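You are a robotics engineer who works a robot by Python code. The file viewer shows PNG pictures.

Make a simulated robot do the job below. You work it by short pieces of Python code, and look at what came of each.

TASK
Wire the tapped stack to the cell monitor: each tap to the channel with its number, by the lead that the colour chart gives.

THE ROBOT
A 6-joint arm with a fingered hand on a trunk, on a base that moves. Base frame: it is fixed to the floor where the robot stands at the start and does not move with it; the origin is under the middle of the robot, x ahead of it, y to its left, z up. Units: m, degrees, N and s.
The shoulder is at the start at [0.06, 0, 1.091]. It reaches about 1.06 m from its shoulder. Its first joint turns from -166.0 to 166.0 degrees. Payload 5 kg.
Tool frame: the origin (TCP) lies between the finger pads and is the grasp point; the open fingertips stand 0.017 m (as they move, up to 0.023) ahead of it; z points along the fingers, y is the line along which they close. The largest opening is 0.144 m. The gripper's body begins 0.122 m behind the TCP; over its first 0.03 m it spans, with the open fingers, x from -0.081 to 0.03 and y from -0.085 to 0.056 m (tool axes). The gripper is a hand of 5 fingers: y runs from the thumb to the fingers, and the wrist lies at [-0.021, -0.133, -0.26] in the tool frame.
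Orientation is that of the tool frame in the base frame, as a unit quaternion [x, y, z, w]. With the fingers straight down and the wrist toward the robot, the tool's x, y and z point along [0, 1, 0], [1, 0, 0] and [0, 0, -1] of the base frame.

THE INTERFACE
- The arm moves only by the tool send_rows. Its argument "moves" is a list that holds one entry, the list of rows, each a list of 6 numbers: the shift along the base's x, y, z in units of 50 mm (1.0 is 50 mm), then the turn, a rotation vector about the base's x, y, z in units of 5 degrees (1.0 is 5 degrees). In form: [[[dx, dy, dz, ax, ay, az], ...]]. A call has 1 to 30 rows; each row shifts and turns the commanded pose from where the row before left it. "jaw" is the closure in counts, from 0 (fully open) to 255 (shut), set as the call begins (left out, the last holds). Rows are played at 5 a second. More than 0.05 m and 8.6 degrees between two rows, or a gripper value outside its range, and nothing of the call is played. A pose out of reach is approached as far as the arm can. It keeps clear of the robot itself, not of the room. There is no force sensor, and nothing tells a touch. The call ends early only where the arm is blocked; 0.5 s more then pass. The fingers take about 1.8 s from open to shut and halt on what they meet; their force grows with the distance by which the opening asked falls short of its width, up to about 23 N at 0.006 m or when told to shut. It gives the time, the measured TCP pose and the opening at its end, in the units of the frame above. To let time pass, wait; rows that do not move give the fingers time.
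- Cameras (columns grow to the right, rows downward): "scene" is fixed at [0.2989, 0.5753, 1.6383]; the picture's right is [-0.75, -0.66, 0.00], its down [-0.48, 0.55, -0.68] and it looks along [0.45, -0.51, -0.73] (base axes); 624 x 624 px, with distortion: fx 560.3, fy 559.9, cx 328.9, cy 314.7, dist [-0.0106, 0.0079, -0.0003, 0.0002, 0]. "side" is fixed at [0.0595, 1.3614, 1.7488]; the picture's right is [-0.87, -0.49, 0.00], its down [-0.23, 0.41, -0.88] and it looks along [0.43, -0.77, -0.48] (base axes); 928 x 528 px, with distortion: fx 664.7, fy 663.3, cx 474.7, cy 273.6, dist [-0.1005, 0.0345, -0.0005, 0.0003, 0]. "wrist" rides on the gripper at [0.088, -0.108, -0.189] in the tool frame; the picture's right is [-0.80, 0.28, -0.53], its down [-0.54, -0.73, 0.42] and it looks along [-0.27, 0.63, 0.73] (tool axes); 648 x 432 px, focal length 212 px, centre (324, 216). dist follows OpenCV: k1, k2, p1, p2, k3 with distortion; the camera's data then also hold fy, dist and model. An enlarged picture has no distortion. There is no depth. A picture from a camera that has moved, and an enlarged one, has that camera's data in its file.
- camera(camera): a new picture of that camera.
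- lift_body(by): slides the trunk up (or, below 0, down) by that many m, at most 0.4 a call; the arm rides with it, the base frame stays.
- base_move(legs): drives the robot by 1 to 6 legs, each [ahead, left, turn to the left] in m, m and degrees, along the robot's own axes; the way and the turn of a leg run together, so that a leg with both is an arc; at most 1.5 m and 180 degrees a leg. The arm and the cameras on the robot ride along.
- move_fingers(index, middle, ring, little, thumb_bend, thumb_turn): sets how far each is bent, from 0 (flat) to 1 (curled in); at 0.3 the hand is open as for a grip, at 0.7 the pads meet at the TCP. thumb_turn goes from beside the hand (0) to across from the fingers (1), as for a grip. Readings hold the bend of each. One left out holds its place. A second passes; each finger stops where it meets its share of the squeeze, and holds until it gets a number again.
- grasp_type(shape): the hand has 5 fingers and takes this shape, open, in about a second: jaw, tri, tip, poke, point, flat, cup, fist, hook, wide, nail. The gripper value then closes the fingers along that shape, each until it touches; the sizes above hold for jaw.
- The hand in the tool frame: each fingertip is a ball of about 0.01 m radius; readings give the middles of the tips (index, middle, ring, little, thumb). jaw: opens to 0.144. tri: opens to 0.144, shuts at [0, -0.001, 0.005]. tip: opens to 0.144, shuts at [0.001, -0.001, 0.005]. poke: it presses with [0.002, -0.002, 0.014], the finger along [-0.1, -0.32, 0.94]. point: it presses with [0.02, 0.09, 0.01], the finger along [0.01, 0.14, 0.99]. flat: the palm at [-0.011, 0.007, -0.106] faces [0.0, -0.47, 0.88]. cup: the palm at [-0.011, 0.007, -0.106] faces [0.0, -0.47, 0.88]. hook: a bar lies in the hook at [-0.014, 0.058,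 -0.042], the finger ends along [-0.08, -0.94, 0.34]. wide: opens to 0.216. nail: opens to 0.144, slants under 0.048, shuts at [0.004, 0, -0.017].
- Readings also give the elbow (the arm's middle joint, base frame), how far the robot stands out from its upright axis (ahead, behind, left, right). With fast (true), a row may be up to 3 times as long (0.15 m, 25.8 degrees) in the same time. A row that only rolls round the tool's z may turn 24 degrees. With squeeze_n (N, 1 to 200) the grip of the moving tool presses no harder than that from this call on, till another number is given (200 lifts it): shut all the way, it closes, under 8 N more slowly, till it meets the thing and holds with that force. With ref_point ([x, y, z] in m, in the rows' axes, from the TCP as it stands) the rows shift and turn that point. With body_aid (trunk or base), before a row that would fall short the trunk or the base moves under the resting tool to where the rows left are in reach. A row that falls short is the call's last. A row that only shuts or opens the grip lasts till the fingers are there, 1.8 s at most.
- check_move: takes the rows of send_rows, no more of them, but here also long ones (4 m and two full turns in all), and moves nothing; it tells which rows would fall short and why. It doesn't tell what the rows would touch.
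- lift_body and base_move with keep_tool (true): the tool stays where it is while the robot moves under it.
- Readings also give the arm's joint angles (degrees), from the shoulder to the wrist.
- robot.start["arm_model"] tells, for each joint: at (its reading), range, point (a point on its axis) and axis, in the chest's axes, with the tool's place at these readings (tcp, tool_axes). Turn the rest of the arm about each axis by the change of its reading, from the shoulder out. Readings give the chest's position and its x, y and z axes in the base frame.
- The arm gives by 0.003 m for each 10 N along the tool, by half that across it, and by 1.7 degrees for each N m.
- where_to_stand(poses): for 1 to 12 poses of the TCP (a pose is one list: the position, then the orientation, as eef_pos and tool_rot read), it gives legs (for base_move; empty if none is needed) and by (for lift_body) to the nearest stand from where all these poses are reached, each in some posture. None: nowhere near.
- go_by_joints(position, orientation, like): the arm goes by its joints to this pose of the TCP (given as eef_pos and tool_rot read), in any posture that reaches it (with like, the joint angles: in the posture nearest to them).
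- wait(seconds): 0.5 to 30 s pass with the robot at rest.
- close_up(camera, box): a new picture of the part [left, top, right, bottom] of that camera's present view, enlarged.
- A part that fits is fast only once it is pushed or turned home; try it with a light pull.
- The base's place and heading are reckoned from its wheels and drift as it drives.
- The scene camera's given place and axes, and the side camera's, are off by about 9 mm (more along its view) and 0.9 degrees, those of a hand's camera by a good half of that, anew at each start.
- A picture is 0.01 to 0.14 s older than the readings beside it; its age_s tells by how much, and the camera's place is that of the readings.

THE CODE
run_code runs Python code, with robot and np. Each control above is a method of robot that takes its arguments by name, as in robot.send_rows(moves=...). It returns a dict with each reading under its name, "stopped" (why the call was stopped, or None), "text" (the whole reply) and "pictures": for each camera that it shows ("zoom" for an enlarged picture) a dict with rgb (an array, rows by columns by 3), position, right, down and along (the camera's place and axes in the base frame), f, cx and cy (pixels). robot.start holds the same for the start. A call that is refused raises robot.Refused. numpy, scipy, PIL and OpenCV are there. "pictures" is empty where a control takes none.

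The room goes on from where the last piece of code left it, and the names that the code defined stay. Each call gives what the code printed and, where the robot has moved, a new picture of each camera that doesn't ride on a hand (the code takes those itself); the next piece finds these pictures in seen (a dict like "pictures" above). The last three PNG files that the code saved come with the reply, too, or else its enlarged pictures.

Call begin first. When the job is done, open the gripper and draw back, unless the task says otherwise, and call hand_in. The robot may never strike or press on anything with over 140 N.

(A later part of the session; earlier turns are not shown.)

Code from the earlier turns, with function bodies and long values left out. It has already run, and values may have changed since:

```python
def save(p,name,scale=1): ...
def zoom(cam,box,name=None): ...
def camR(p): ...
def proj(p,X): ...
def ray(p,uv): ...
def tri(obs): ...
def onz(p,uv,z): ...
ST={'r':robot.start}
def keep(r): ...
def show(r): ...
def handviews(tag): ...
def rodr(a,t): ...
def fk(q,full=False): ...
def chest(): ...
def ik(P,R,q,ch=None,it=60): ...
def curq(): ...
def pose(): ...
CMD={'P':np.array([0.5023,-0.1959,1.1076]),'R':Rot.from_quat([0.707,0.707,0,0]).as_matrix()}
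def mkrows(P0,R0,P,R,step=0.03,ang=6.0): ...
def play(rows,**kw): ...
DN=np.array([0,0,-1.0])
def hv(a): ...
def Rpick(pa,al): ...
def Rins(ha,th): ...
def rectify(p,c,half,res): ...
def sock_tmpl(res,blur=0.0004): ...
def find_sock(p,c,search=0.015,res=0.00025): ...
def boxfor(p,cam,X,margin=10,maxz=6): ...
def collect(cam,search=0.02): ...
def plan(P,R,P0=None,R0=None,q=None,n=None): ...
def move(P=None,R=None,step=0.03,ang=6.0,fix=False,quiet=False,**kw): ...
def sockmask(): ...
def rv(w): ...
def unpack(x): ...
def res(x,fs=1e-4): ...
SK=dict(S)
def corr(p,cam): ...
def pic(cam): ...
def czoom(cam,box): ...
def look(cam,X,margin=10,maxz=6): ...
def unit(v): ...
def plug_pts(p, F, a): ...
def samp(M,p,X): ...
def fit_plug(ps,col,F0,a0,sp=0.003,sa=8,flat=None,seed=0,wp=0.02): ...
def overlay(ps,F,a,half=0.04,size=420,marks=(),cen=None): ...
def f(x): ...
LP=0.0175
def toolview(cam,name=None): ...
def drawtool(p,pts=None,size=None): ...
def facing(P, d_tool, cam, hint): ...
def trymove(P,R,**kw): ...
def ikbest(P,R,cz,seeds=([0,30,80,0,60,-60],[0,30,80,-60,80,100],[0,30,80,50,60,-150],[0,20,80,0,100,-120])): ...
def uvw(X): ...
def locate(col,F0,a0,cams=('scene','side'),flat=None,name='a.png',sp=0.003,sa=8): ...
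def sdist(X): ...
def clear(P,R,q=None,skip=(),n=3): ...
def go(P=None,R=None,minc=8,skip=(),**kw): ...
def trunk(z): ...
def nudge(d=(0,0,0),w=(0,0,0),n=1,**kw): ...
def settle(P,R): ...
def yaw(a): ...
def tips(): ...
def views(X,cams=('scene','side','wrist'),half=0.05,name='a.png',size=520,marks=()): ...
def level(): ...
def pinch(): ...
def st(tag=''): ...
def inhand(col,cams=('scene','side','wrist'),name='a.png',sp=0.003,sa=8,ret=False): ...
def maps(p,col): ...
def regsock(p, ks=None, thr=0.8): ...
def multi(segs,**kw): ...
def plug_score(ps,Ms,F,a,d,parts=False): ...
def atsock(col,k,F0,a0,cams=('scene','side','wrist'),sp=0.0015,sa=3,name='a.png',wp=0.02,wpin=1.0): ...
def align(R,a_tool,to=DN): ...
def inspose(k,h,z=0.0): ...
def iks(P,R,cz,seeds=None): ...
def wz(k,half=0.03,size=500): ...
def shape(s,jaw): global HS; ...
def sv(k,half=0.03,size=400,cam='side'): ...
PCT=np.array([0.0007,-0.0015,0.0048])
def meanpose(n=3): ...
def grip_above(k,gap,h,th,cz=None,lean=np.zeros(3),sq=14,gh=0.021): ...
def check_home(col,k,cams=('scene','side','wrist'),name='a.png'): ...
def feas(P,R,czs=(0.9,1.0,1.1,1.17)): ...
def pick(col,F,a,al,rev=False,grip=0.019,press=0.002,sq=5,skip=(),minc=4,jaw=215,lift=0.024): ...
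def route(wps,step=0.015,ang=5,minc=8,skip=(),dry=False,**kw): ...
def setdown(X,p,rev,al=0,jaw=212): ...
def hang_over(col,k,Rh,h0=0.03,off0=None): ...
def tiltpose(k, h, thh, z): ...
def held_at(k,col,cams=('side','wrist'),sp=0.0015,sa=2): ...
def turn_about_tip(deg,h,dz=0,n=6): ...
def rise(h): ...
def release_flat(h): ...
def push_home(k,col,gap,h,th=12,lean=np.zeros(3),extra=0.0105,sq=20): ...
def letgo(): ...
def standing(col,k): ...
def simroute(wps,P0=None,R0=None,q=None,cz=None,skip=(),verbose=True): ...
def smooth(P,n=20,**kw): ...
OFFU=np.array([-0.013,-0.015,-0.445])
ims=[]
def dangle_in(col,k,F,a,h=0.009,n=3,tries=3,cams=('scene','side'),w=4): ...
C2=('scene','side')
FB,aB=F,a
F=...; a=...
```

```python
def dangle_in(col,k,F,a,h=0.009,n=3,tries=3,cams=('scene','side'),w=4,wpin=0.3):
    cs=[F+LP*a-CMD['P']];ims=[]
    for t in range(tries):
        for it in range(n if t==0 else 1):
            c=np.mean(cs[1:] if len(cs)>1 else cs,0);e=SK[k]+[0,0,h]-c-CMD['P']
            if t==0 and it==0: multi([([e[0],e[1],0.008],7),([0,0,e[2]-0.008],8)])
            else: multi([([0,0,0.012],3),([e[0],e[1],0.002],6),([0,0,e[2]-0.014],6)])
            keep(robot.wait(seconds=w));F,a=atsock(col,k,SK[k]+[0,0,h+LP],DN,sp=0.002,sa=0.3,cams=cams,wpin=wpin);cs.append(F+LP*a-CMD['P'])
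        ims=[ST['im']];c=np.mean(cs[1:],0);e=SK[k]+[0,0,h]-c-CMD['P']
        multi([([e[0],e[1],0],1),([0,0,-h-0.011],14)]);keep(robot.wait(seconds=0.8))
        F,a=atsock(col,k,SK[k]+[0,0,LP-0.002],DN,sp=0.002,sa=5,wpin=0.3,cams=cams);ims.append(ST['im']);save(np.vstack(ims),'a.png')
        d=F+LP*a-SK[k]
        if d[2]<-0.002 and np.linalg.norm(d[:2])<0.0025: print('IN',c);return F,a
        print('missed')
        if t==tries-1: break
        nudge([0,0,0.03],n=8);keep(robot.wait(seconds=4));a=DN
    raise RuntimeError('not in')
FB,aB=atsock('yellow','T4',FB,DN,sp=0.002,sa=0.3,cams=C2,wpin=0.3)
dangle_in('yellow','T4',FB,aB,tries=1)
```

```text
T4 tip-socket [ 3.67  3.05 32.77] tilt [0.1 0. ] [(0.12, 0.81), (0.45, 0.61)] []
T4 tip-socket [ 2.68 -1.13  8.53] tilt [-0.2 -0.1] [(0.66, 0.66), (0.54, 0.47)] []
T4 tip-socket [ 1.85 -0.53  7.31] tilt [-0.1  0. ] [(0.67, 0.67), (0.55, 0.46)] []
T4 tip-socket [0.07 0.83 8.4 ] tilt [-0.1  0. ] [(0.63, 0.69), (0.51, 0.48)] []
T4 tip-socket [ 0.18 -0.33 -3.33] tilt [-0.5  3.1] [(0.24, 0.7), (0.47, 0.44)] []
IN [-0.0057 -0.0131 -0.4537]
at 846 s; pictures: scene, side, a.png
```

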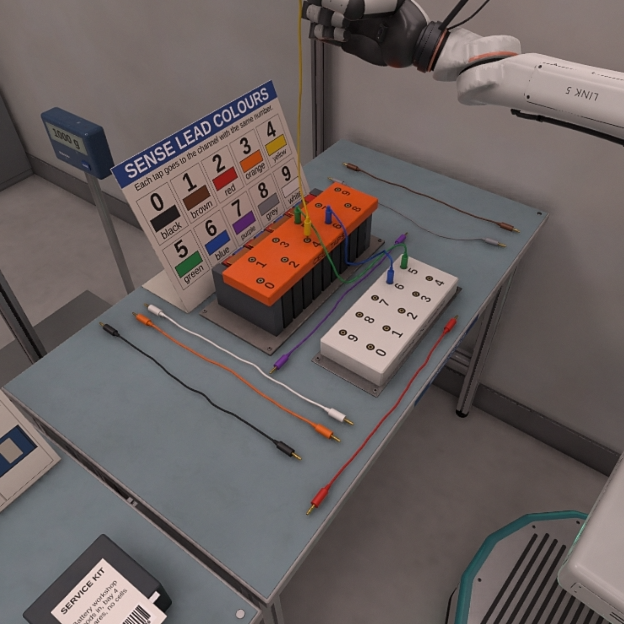

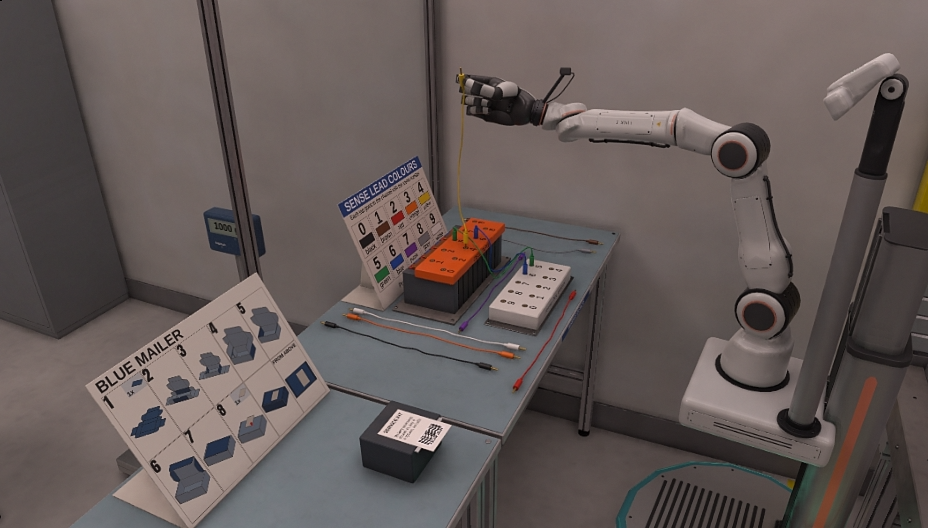

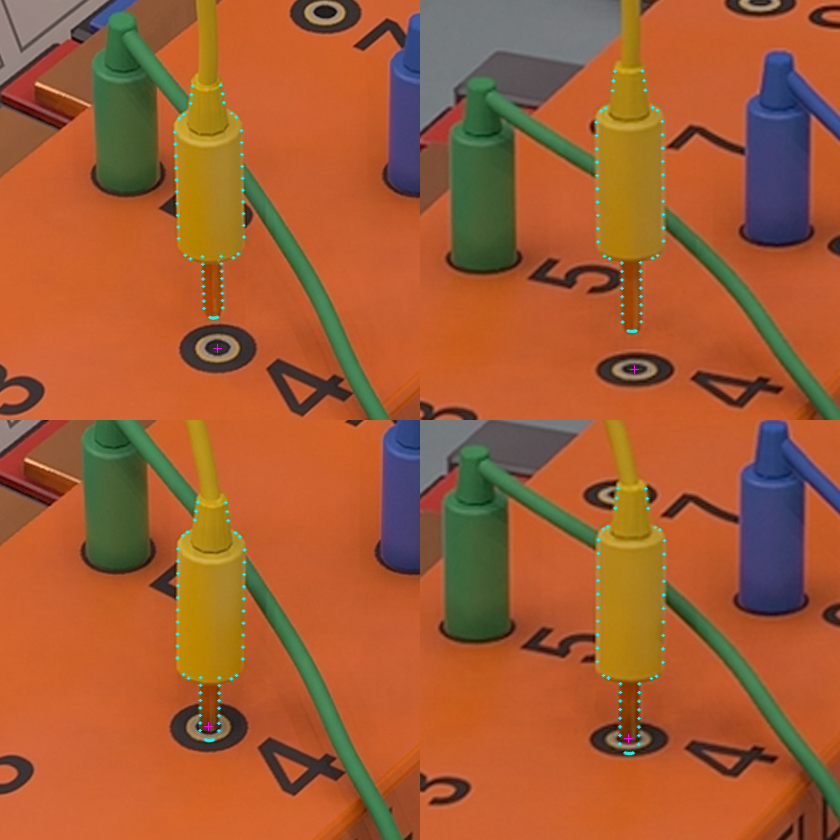

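```python
W=[([0.84,-0.01,1.37],Rpick(58,102)),([0.80,-0.02,1.28],Rpick(60,75)),([0.78,-0.04,1.2],Rpick(90,25)),([0.76,-0.07,1.15],Rins(-45,15))]
print(simroute(W+[0.85,([0.72,-0.10,1.06],Rins(-38,38)),0.72,([0.69,-0.13,1.0],Rins(-35,50)),0.66]))
route(W,step=0.015,ang=5)
st();_=views(np.array([0.8,-0.05,1.04]),cams=C2,half=0.2,name='a.png',size=620)
```

```text
[ 0.84 -0.01  1.37] [ 13.   9.  93. 111.  45. -38.] True step 5 minJ5 44 (255, 'lMCP', 'T6')
[ 0.8  -0.02  1.28] [ 16.   4.  95.  70.  44. -19.] True step 7 minJ5 43 (224, 'lPIP', 'T6')
[ 0.78 -0.04  1.2 ] [ 13.  21.  59.   7.  80. -30.] True step 6 minJ5 46 (202, 'itip', 'T6')
[ 0.76 -0.07  1.15] [ 10.  16.  69.   3.  75. -85.] True step 4 minJ5 75 (168, 'itip', 'T6')
trunk 0.85 [ 10.  41.   6. -20. 121. -91.] False
[ 0.72 -0.1   1.06] [ -18.  118.    2. -154.  160. -172.] False step 55 minJ5 156 (126, 'itip', 'lid')
trunk 0.72 [ -27.  118.    2. -149.  151. -172.] False
[ 0.69 -0.13  1.  ] [ -27.  118.    2. -141.  142. -172.] False step 3 minJ5 142 (67, 'itip', 'M6')
trunk 0.66 [ -27.  118.    2. -140.  140. -172.] False
False
 pinch [ 0.7546 -0.0668  1.1632] h 312.0 314.4 w 0.0024 [0.0054, 0.0104, -0.0149] [0.0038, -0.016, -0.017] cmd-meas [-2.6  0.8  1.1] [-0.3 -0.2 -0.1]
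at 854 s; pictures: scene, side, a.png
```

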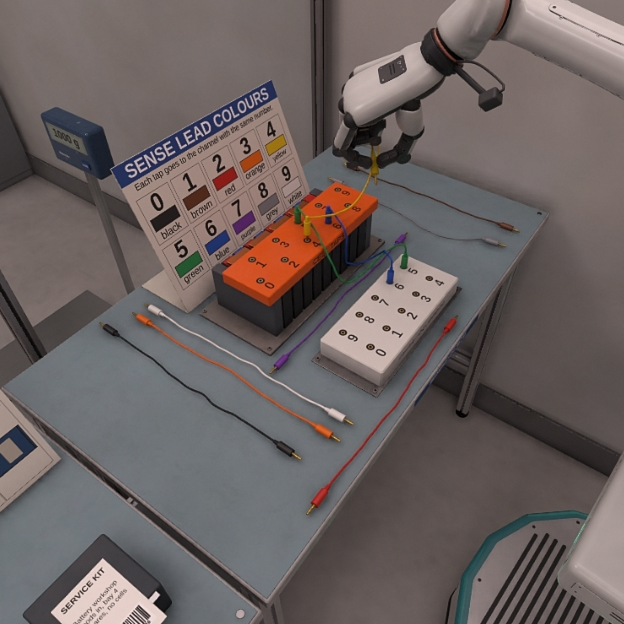

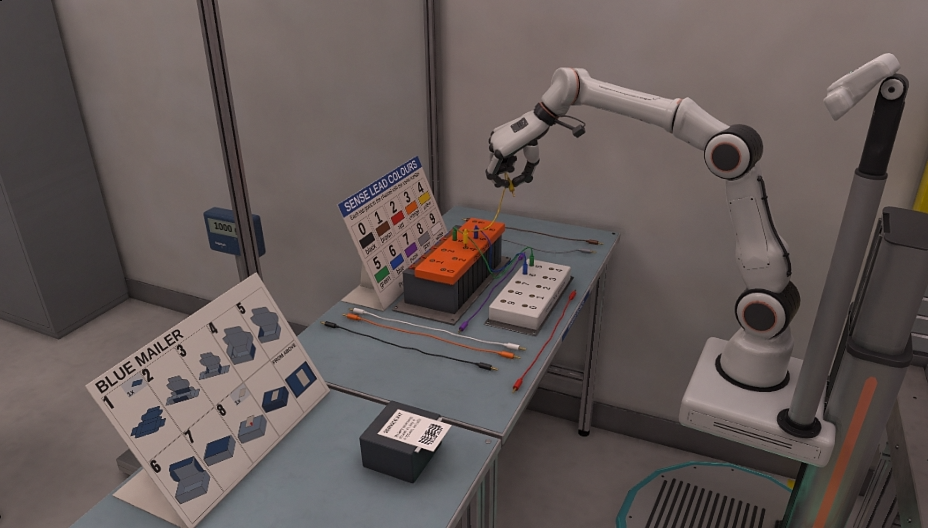

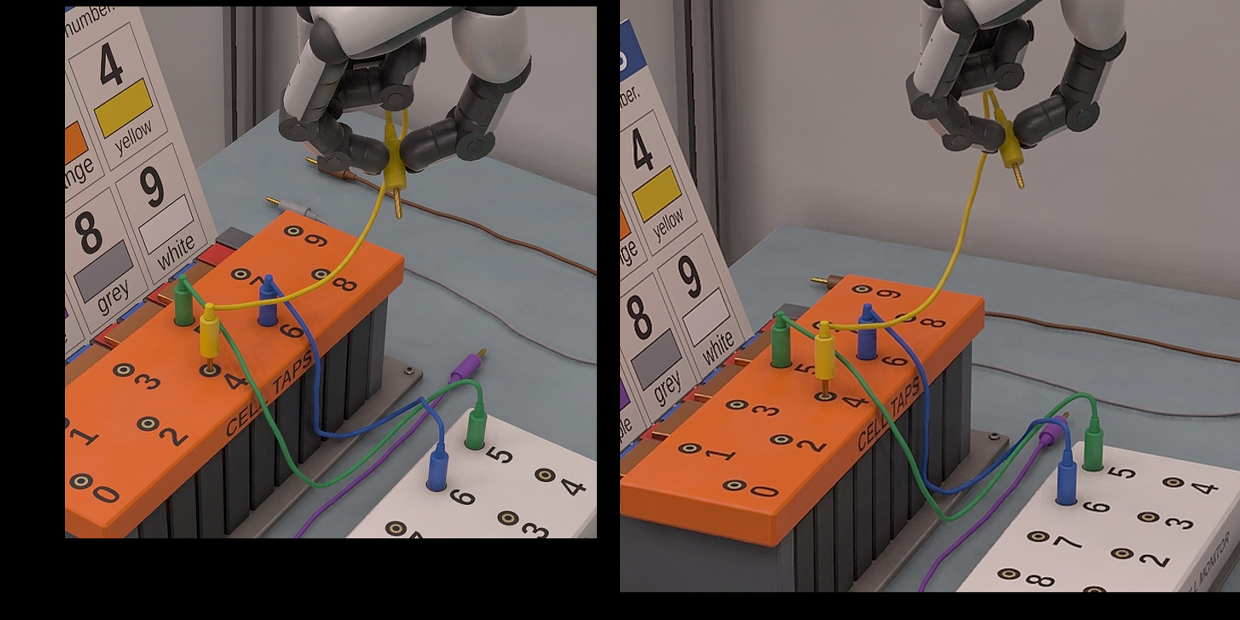

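```python
def run(W,**kw):
    if not simroute(W,verbose=False): simroute(W);raise RuntimeError('sim')
    buf=[]
    for w in W+[None]:
        if w is None or np.isscalar(w):
            if buf: route(buf,**kw);buf=[]
            if w is not None: trunk(w)
        else: buf.append(w)
inhand('yellow')
run([0.9,([0.72,-0.10,1.06],Rins(-38,38)),0.73,([0.69,-0.13,1.0],Rins(-35,50)),0.66])
inhand('yellow',cams=('side','wrist'));st()
for h in (-33,-25,-15):
    P,R=inspose('M4',h,-0.006);print(h,clear(P,R,n=3),[q.round() for q in iks(P,R,0.605)])
```

```text
inhand F [16.  -4.4 -0.3] theta 63.6 side -2.7 grip at -17.2 off [ 4.   0.7 -8. ] w 0.0024 [(0.88, 0.44), (0.77, 0.43), (1.04, 0.55)]
inhand F [15.7 -2.3 -1.7] theta 66.2 side -0.6 grip at -16.3 off [ 3.6 -0.6 -8.1] w 0.0025 [(0.74, 0.2), (1.12, 0.47)]
 pinch [ 0.6743 -0.1248  1.0059] h 154.1 157.7 w 0.0025 [0.0054, 0.0104, -0.0149] [0.0032, -0.0158, -0.0178] cmd-meas [0. 0. 0.] [0. 0. 0.]
-33 [(16, 'tIP', 'monitor'), (17, 'itip', 'monitor'), (19, 'ttip', 'monitor')] [array([  19.,  -18.,  101.,   33.,   41., -132.]), array([  19.,  -18.,  101., -125.,  -41.,   70.])]
-25 [(17, 'itip', 'monitor'), (17, 'tIP', 'monitor'), (19, 'ttip', 'monitor')] [array([  25.,  -16.,   99.,   42.,   53., -149.]), array([  25.,  -16.,   99., -110.,  -53.,   59.])]
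-15 [(17, 'itip', 'monitor'), (18, 'tIP', 'monitor'), (19, 'ttip', 'monitor')] [array([  30.,  -11.,   95.,   45.,   70., -164.]), array([ 30., -11.,  95., -97., -70.,  54.])]
at 865 s; pictures: scene, side, a.png
```

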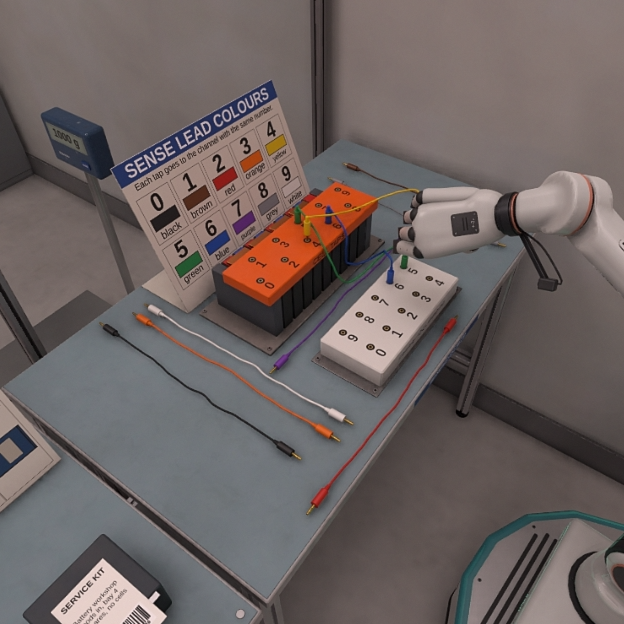

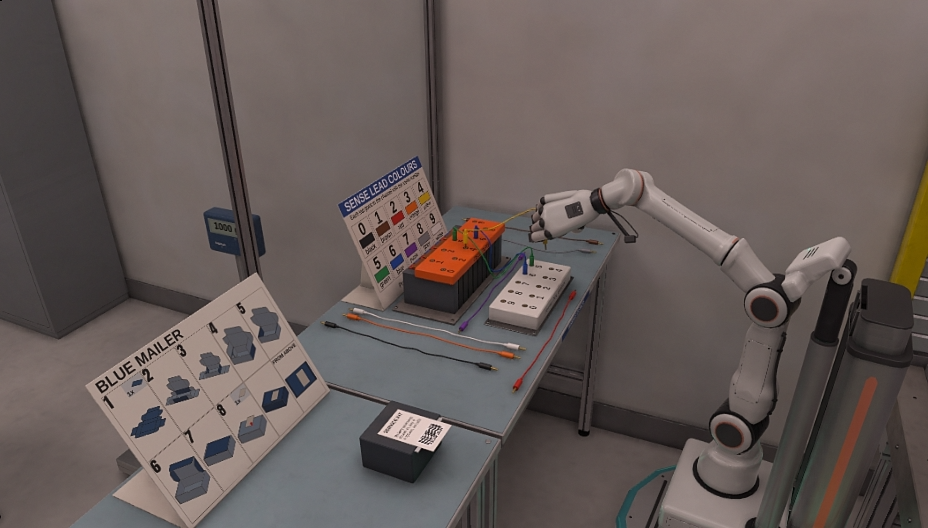

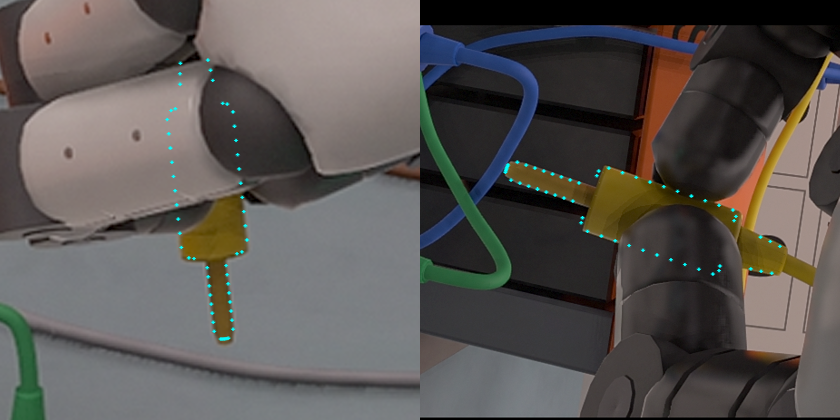

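```python
trunk(0.605)
P,R=tiltpose('M4',-33,60,0.03);route([(P,R)],step=0.012)
P,R=tiltpose('M4',-33,60,0.004);route([(P,R)],step=0.008,minc=3);keep(robot.wait(seconds=0.5))
FA,aA=held_at('M4','yellow');st()
_=views(np.array([0.76,-0.09,0.99]),cams=C2,half=0.16,name='b.png',size=620)
```

```text
M4 tip-socket [-3.76 -3.07  1.53] tilt [-5.5  2.5] [(0.58, 0.03), (1.05, 0.43)] [[('M4', 0.86)]]
kin [-2.68 -1.6   4.41]
 pinch [ 0.6635 -0.1619  0.9345] h 82.9 86.0 w 0.0028 [0.0054, 0.0104, -0.0149] [0.0032, -0.0158, -0.0178] cmd-meas [ 2.6  1.5 -0.4] [-0.  -0.1 -0.4]
at 870 s; pictures: scene, side, a.png, b.png
```

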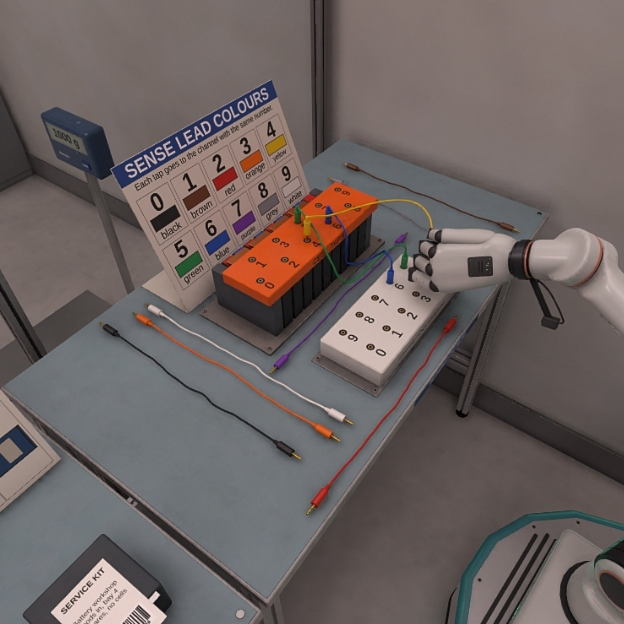

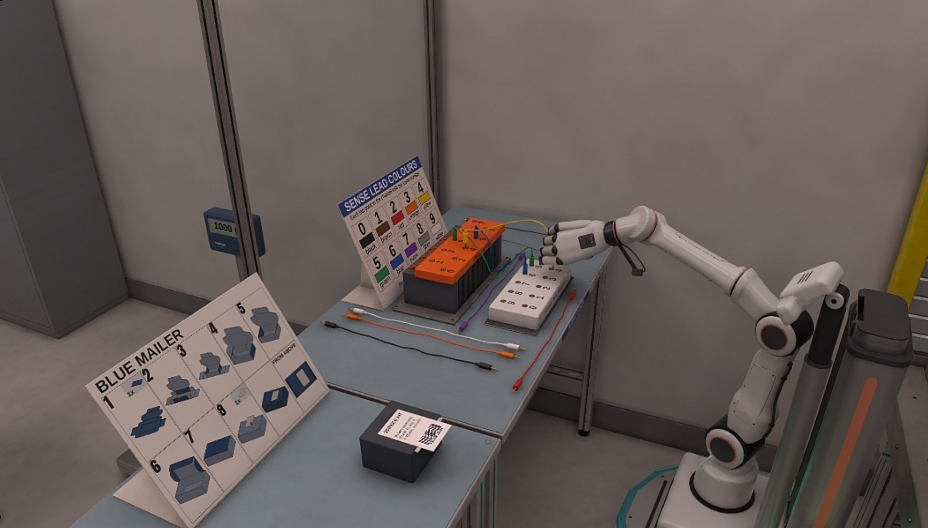

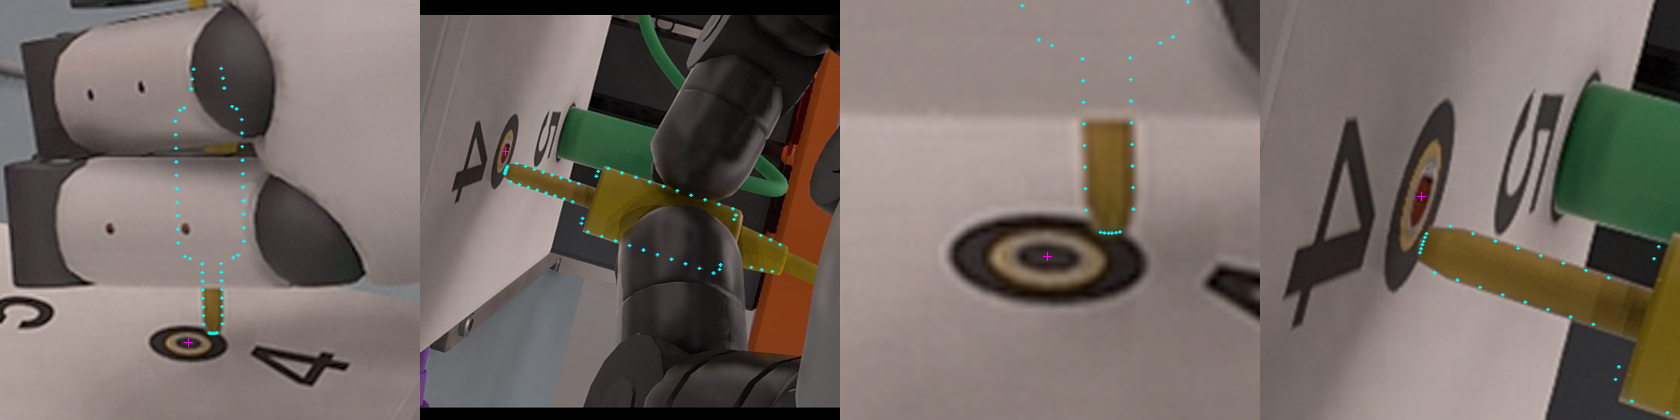

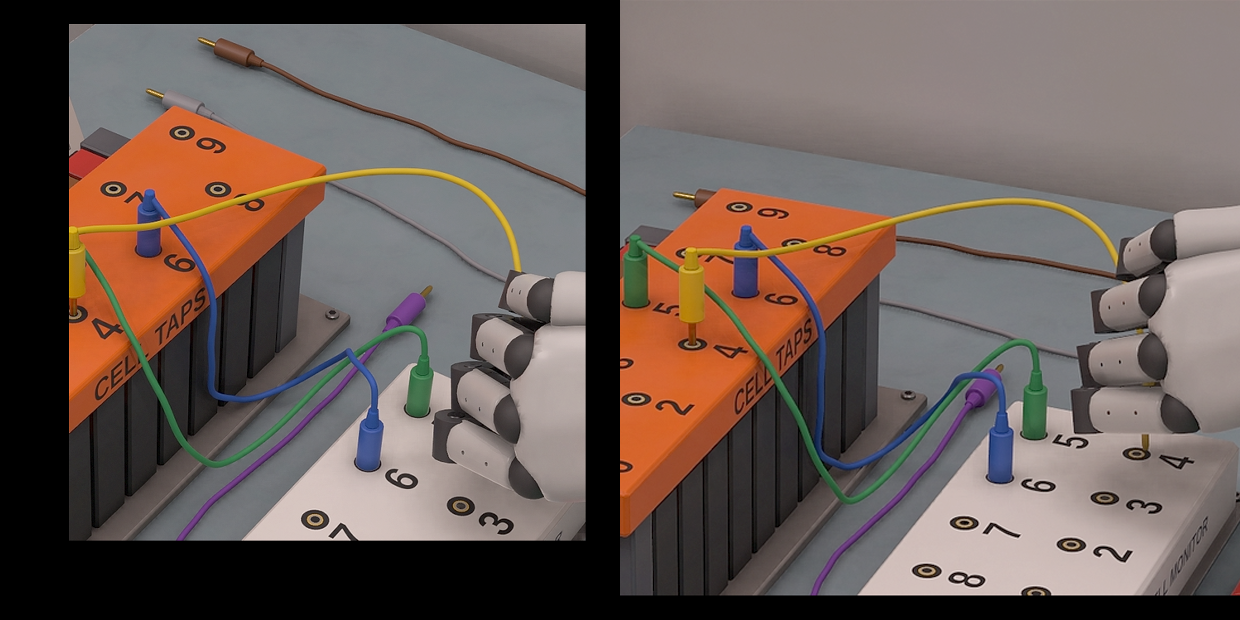

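```python
e=SK['M4']-(FA+LP*aA)
multi([([0,0,0.003],1),([e[0],e[1],0],3),([0,0,e[2]-0.003+0.002],2)]);keep(robot.wait(seconds=0.5))
FA,aA=held_at('M4','yellow',sp=0.002);st()
```

```text
M4 tip-socket [1.04 1.14 2.48] tilt [-6.1  2.3] [(0.53, 0.03), (1.14, 0.42)] [[('M4', 0.93)]]
kin [3.12 2.2  4.91]
 pinch [ 0.6693 -0.1581  0.935 ] h 83.4 86.5 w 0.0028 [0.0054, 0.0104, -0.0149] [0.0032, -0.0158, -0.0178] cmd-meas [ 0.5  0.8 -0.4] [-0.  -0.1 -0.4]
at 872 s; pictures: scene, side, a.png
```

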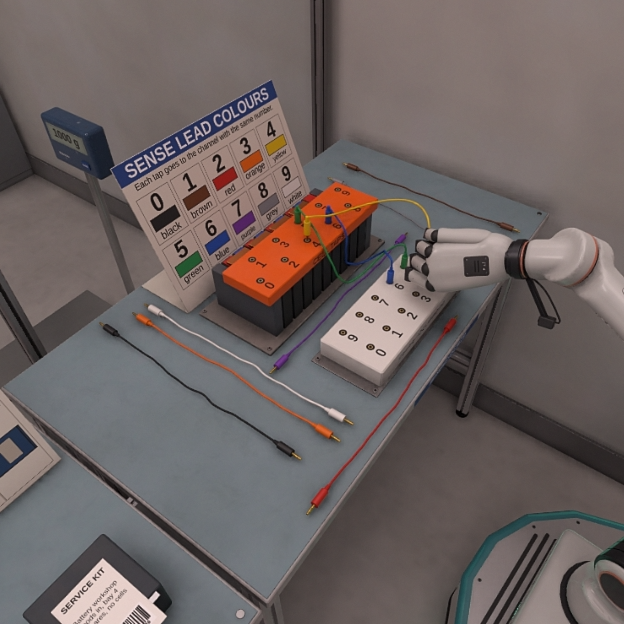

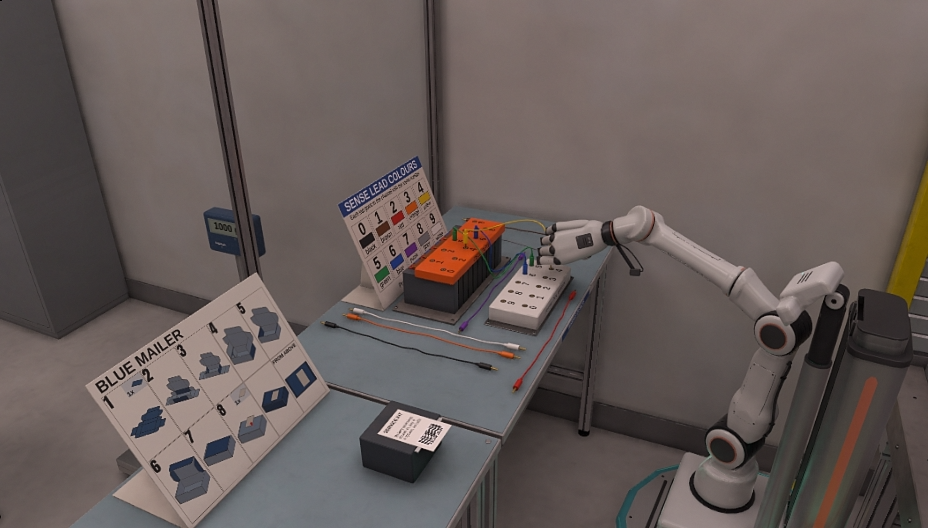

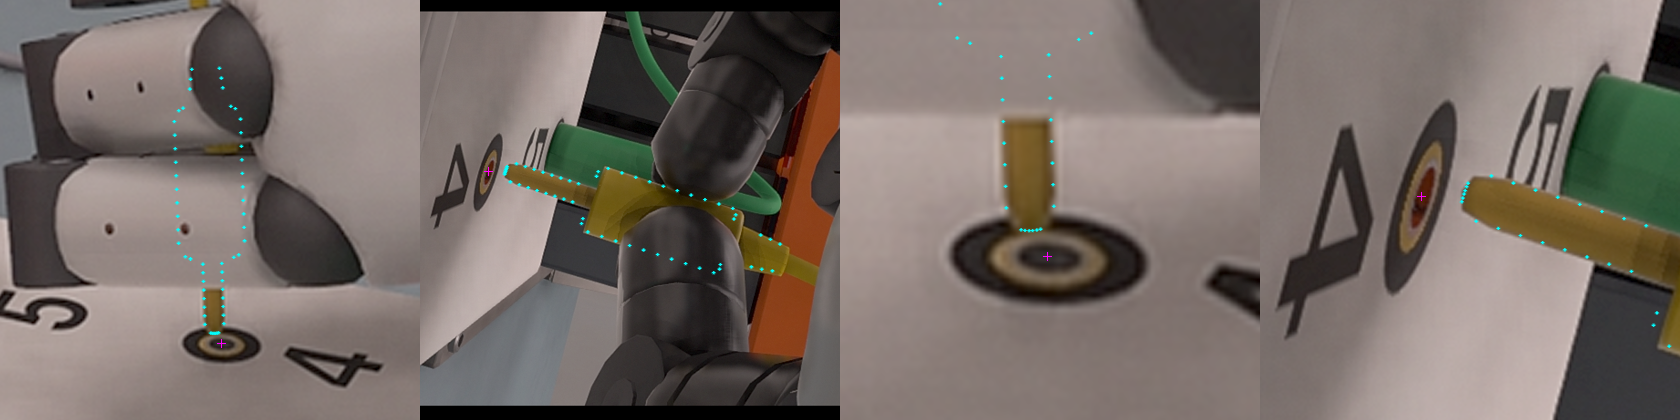

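```python
e=SK['M4']-(FA+LP*aA)
multi([([e[0]*0.8,e[1]*0.8,0],2),([0,0,e[2]-0.0013],3)]);keep(robot.wait(seconds=0.5))
FA,aA=held_at('M4','yellow',sp=0.002);st()
```

```text
M4 tip-socket [ 0.21 -0.45 -0.75] tilt [-4.7  2.4] [(0.46, 0.02), (0.91, 0.59)] [[('M4', 0.87)]]
kin [1.46 0.74 1.39]
 pinch [ 0.6676 -0.1595  0.9314] h 79.9 83.0 w 0.0028 [0.0054, 0.0104, -0.0149] [0.0032, -0.0158, -0.0178] cmd-meas [ 1.4  1.3 -0.7] [ 0.1 -0.1 -0.5]
at 874 s; pictures: scene, side, a.png
```

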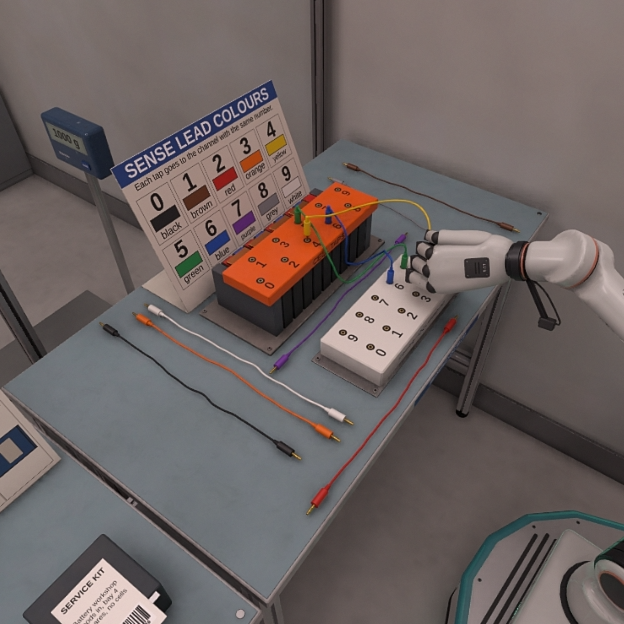

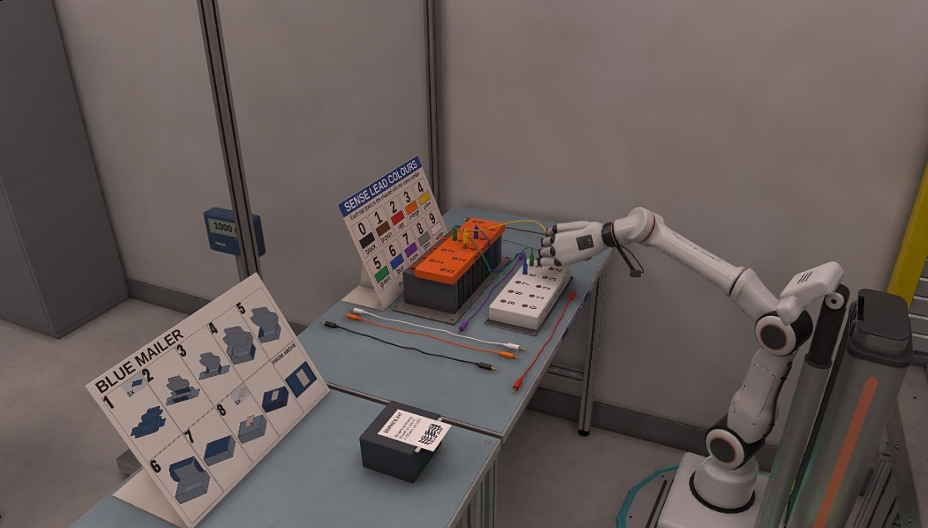

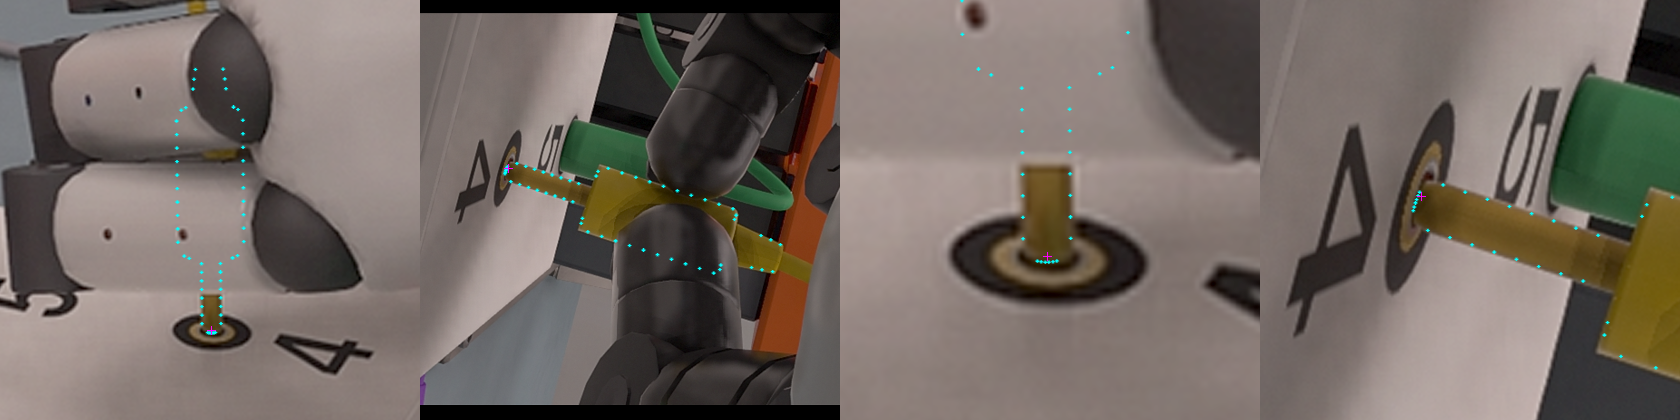

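```python
turn_about_tip(5,-33,-0.001,3)
ims=[wz('M4',size=400)]
nudge([0,0,-0.004]-0.0005*hv(-33),n=3);ims.append(wz('M4',size=400));st()
nudge([0,0,-0.004]-0.0005*hv(-33),n=3);ims.append(wz('M4',size=400));st()
ims.append(sv('M4'));save(np.hstack(ims),'b.png')
FA,aA=held_at('M4','yellow',sp=0.002)
```

```text
pinch [ 0.6651 -0.1578  0.9272] h 75.7 78.6 w 0.0029 [0.0054, 0.0104, -0.0149] [0.0032, -0.0158, -0.0178] cmd-meas [ 0.9  1.5 -1.9] [-0.2 -0.2 -0.4]
 pinch [ 0.6645 -0.1567  0.9228] h 71.6 74.0 w 0.0029 [0.0054, 0.0104, -0.0149] [0.0038, -0.0165, -0.0177] cmd-meas [ 0.9  0.4 -1.8] [-0.  -0.3 -0.4]
M4 tip-socket [ 1.54 -0.41 -1.07] tilt [-2.1  0.3] [(0.02, 0.04), (0.91, 0.27)] [[]]
kin [ 1.    2.28 -6.44]
at 876 s; pictures: scene, side, b.png, a.png
```

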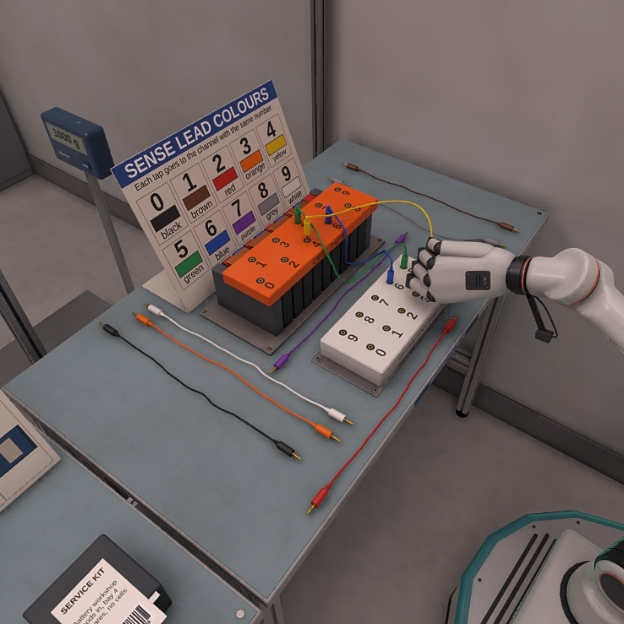

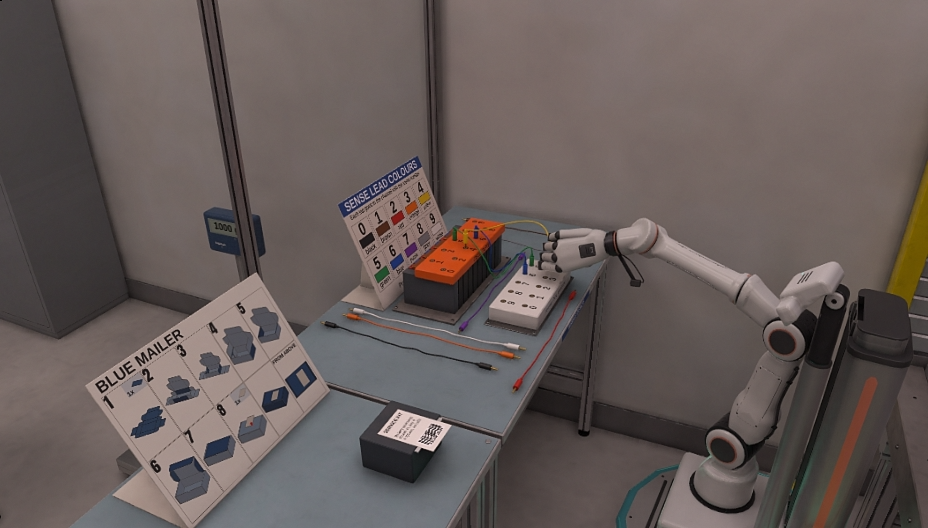

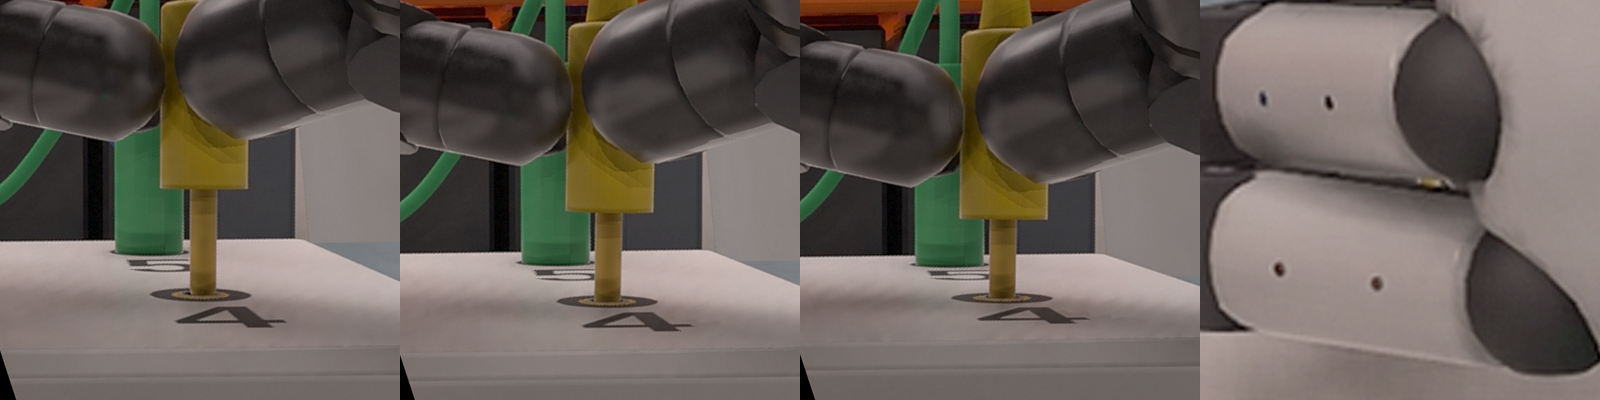

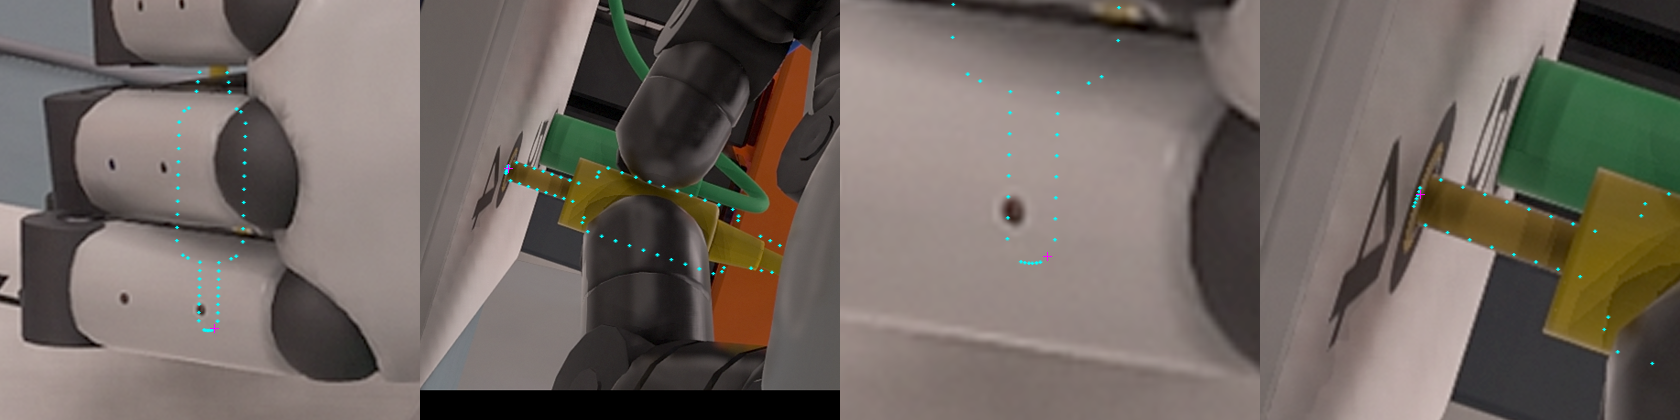

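```python
ims=[wz('M4',size=400)]
nudge([0,0,-0.003]-0.001*hv(-33),n=3);ims.append(wz('M4',size=400));st()
print(clear(*pose()))
save(np.hstack(ims),'b.png')
```

```text
pinch [ 0.6648 -0.1563  0.92  ] h 68.6 71.4 w 0.0021 [0.0054, 0.0104, -0.0149] [0.003, -0.016, -0.0169] cmd-meas [ 0.4  0.4 -1.8] [-0.  -0.3 -0.4]
[(13, 'tIP', 'monitor'), (13, 'itip', 'monitor'), (16, 'ttip', 'monitor')]
at 877 s; pictures: scene, side, b.png
```

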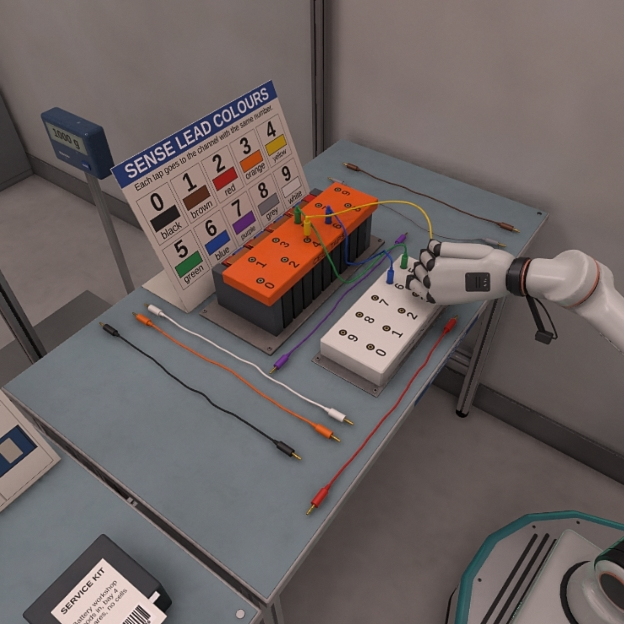

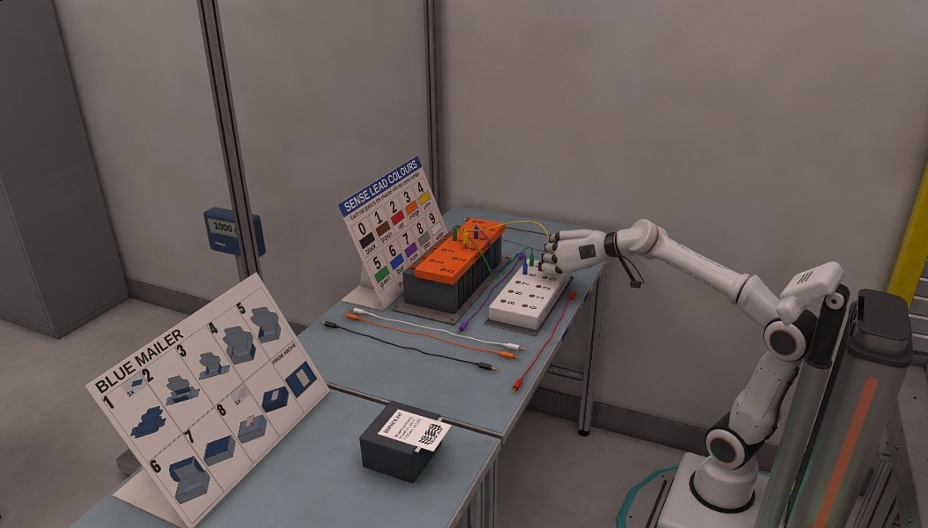

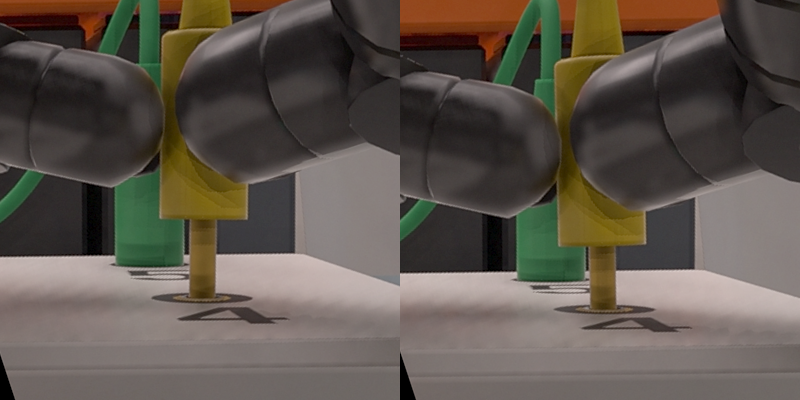

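```python
def release2(h):
    nudge([0,0,0.0015]);nudge(n=2,jaw=222);nudge(-0.022*hv(h)+[0,0,0.012],n=4);nudge(-0.008*hv(h)+[0,0,0.05],n=4)
release2(-33)
P=CMD['P'].copy();print(P)
W=[0.66,([P[0],P[1],1.02],Rins(-38,52)),0.8,([P[0],P[1]+0.02,1.10],Rins(-45,30)),0.95,([0.66,-0.08,1.2],Rins(-45,20))]
simroute(W)
_=views(np.array([0.76,-0.09,0.99]),cams=C2,half=0.16,name='b.png',size=620)
```

```text
[ 0.6551 -0.1458  0.9787]
trunk 0.66 [  17.  -22.  103.   28.   43. -126.] True
[ 0.655 -0.146  1.02 ] [  15.  -12.   81.    5.   63. -106.] True step 9 minJ5 49 (81, 'itip', 'M6')
trunk 0.8 [  15.  -19.  107.   20.   42. -112.] True
[ 0.655 -0.126  1.1  ] [ 14.  -3.  72.  -4.  81. -92.] True step 8 minJ5 49 (115, 'itip', 'M6')
trunk 0.95 [ 14.  -9. 100.  10.  56. -94.] True
[ 0.66 -0.08  1.2 ] [ 11.   0.  74.  -2.  83. -87.] True step 6 minJ5 61 (195, 'itip', 'M6')
at 882 s; pictures: scene, side, b.png
```

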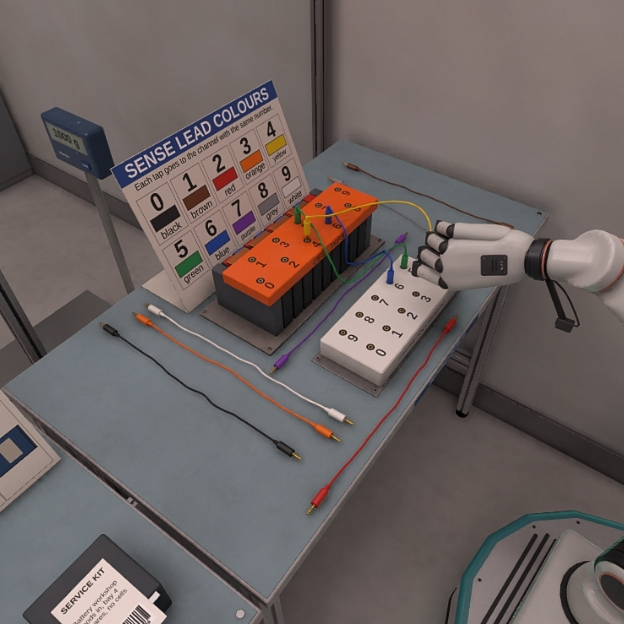

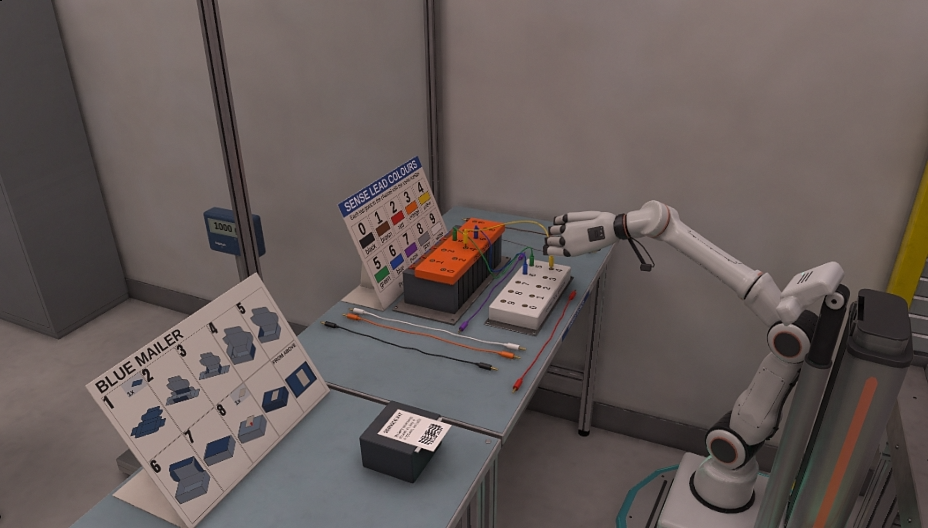

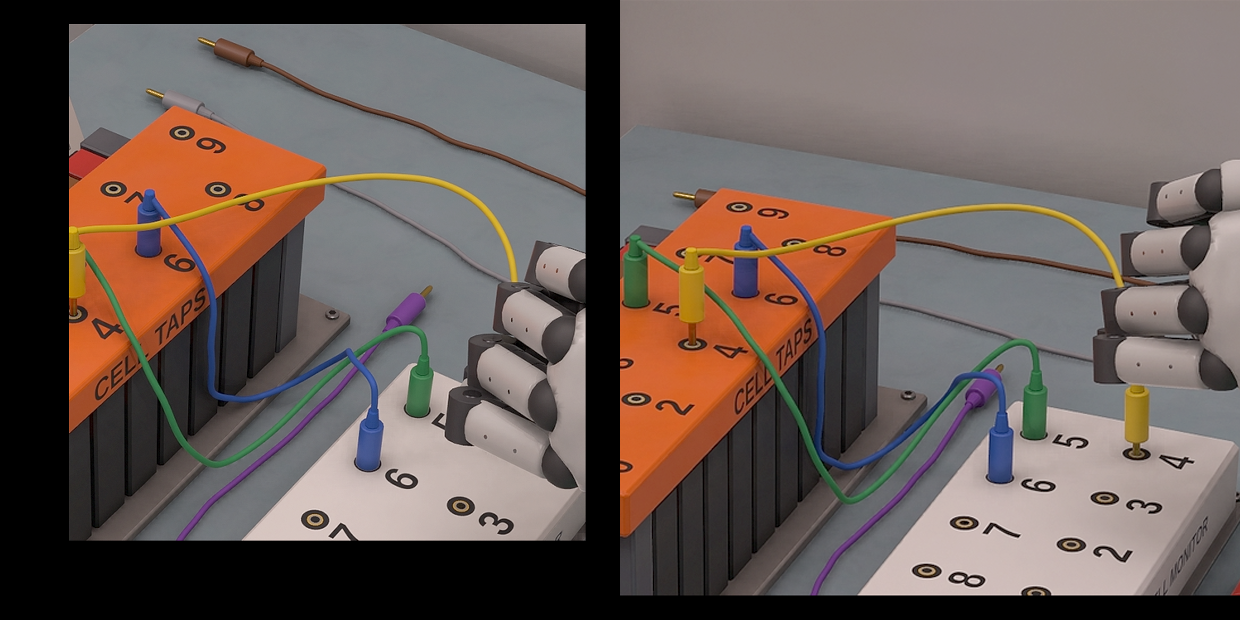

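```python
run(W,step=0.02)
shape('tip',208)
run([1.05,([0.80,-0.02,1.2],Rins(-35,15)),1.12],step=0.025)
gap,lean=standing('yellow','T4');save(ST['im'],'a.png')
for h in (-35,-20,-50,-65):
    Rp=Rins(h,15);P=SK['T4']+[0,0,0.021]-Rp@PCT;print(h,clear(P,Rp,skip=('T4',)),feas(P,Rp,(1.12,)))
```

```text
T4 tip-socket [ 0.34 -0.49 -3.64] tilt [-1.8  2.7] [(0.22, 0.67), (0.46, 0.45), (0.13, 0.46)] [[('T3', 0.99)]]
gap 13.8 lean [ 1.5296 -2.2972  0.    ]
-35 [(10, 'itip', 'lid'), (11, 'ttip', 'lid'), (25, 'itip', 'stack')] (1.12, [5, 39, 73, 24, 50, -100])
-20 [(10, 'itip', 'lid'), (11, 'ttip', 'lid'), (25, 'itip', 'stack')] (1.12, [7, 44, 64, 23, 66, -118])
-50 [(10, 'itip', 'lid'), (11, 'ttip', 'lid'), (25, 'itip', 'stack')] (1.12, [2, 35, 78, 18, 38, -75])
-65 [(10, 'itip', 'lid'), (11, 'ttip', 'lid'), (25, 'itip', 'stack')] (1.12, [-1, 34, 80, -1, 31, -41])
at 902 s; pictures: scene, side, a.png
```

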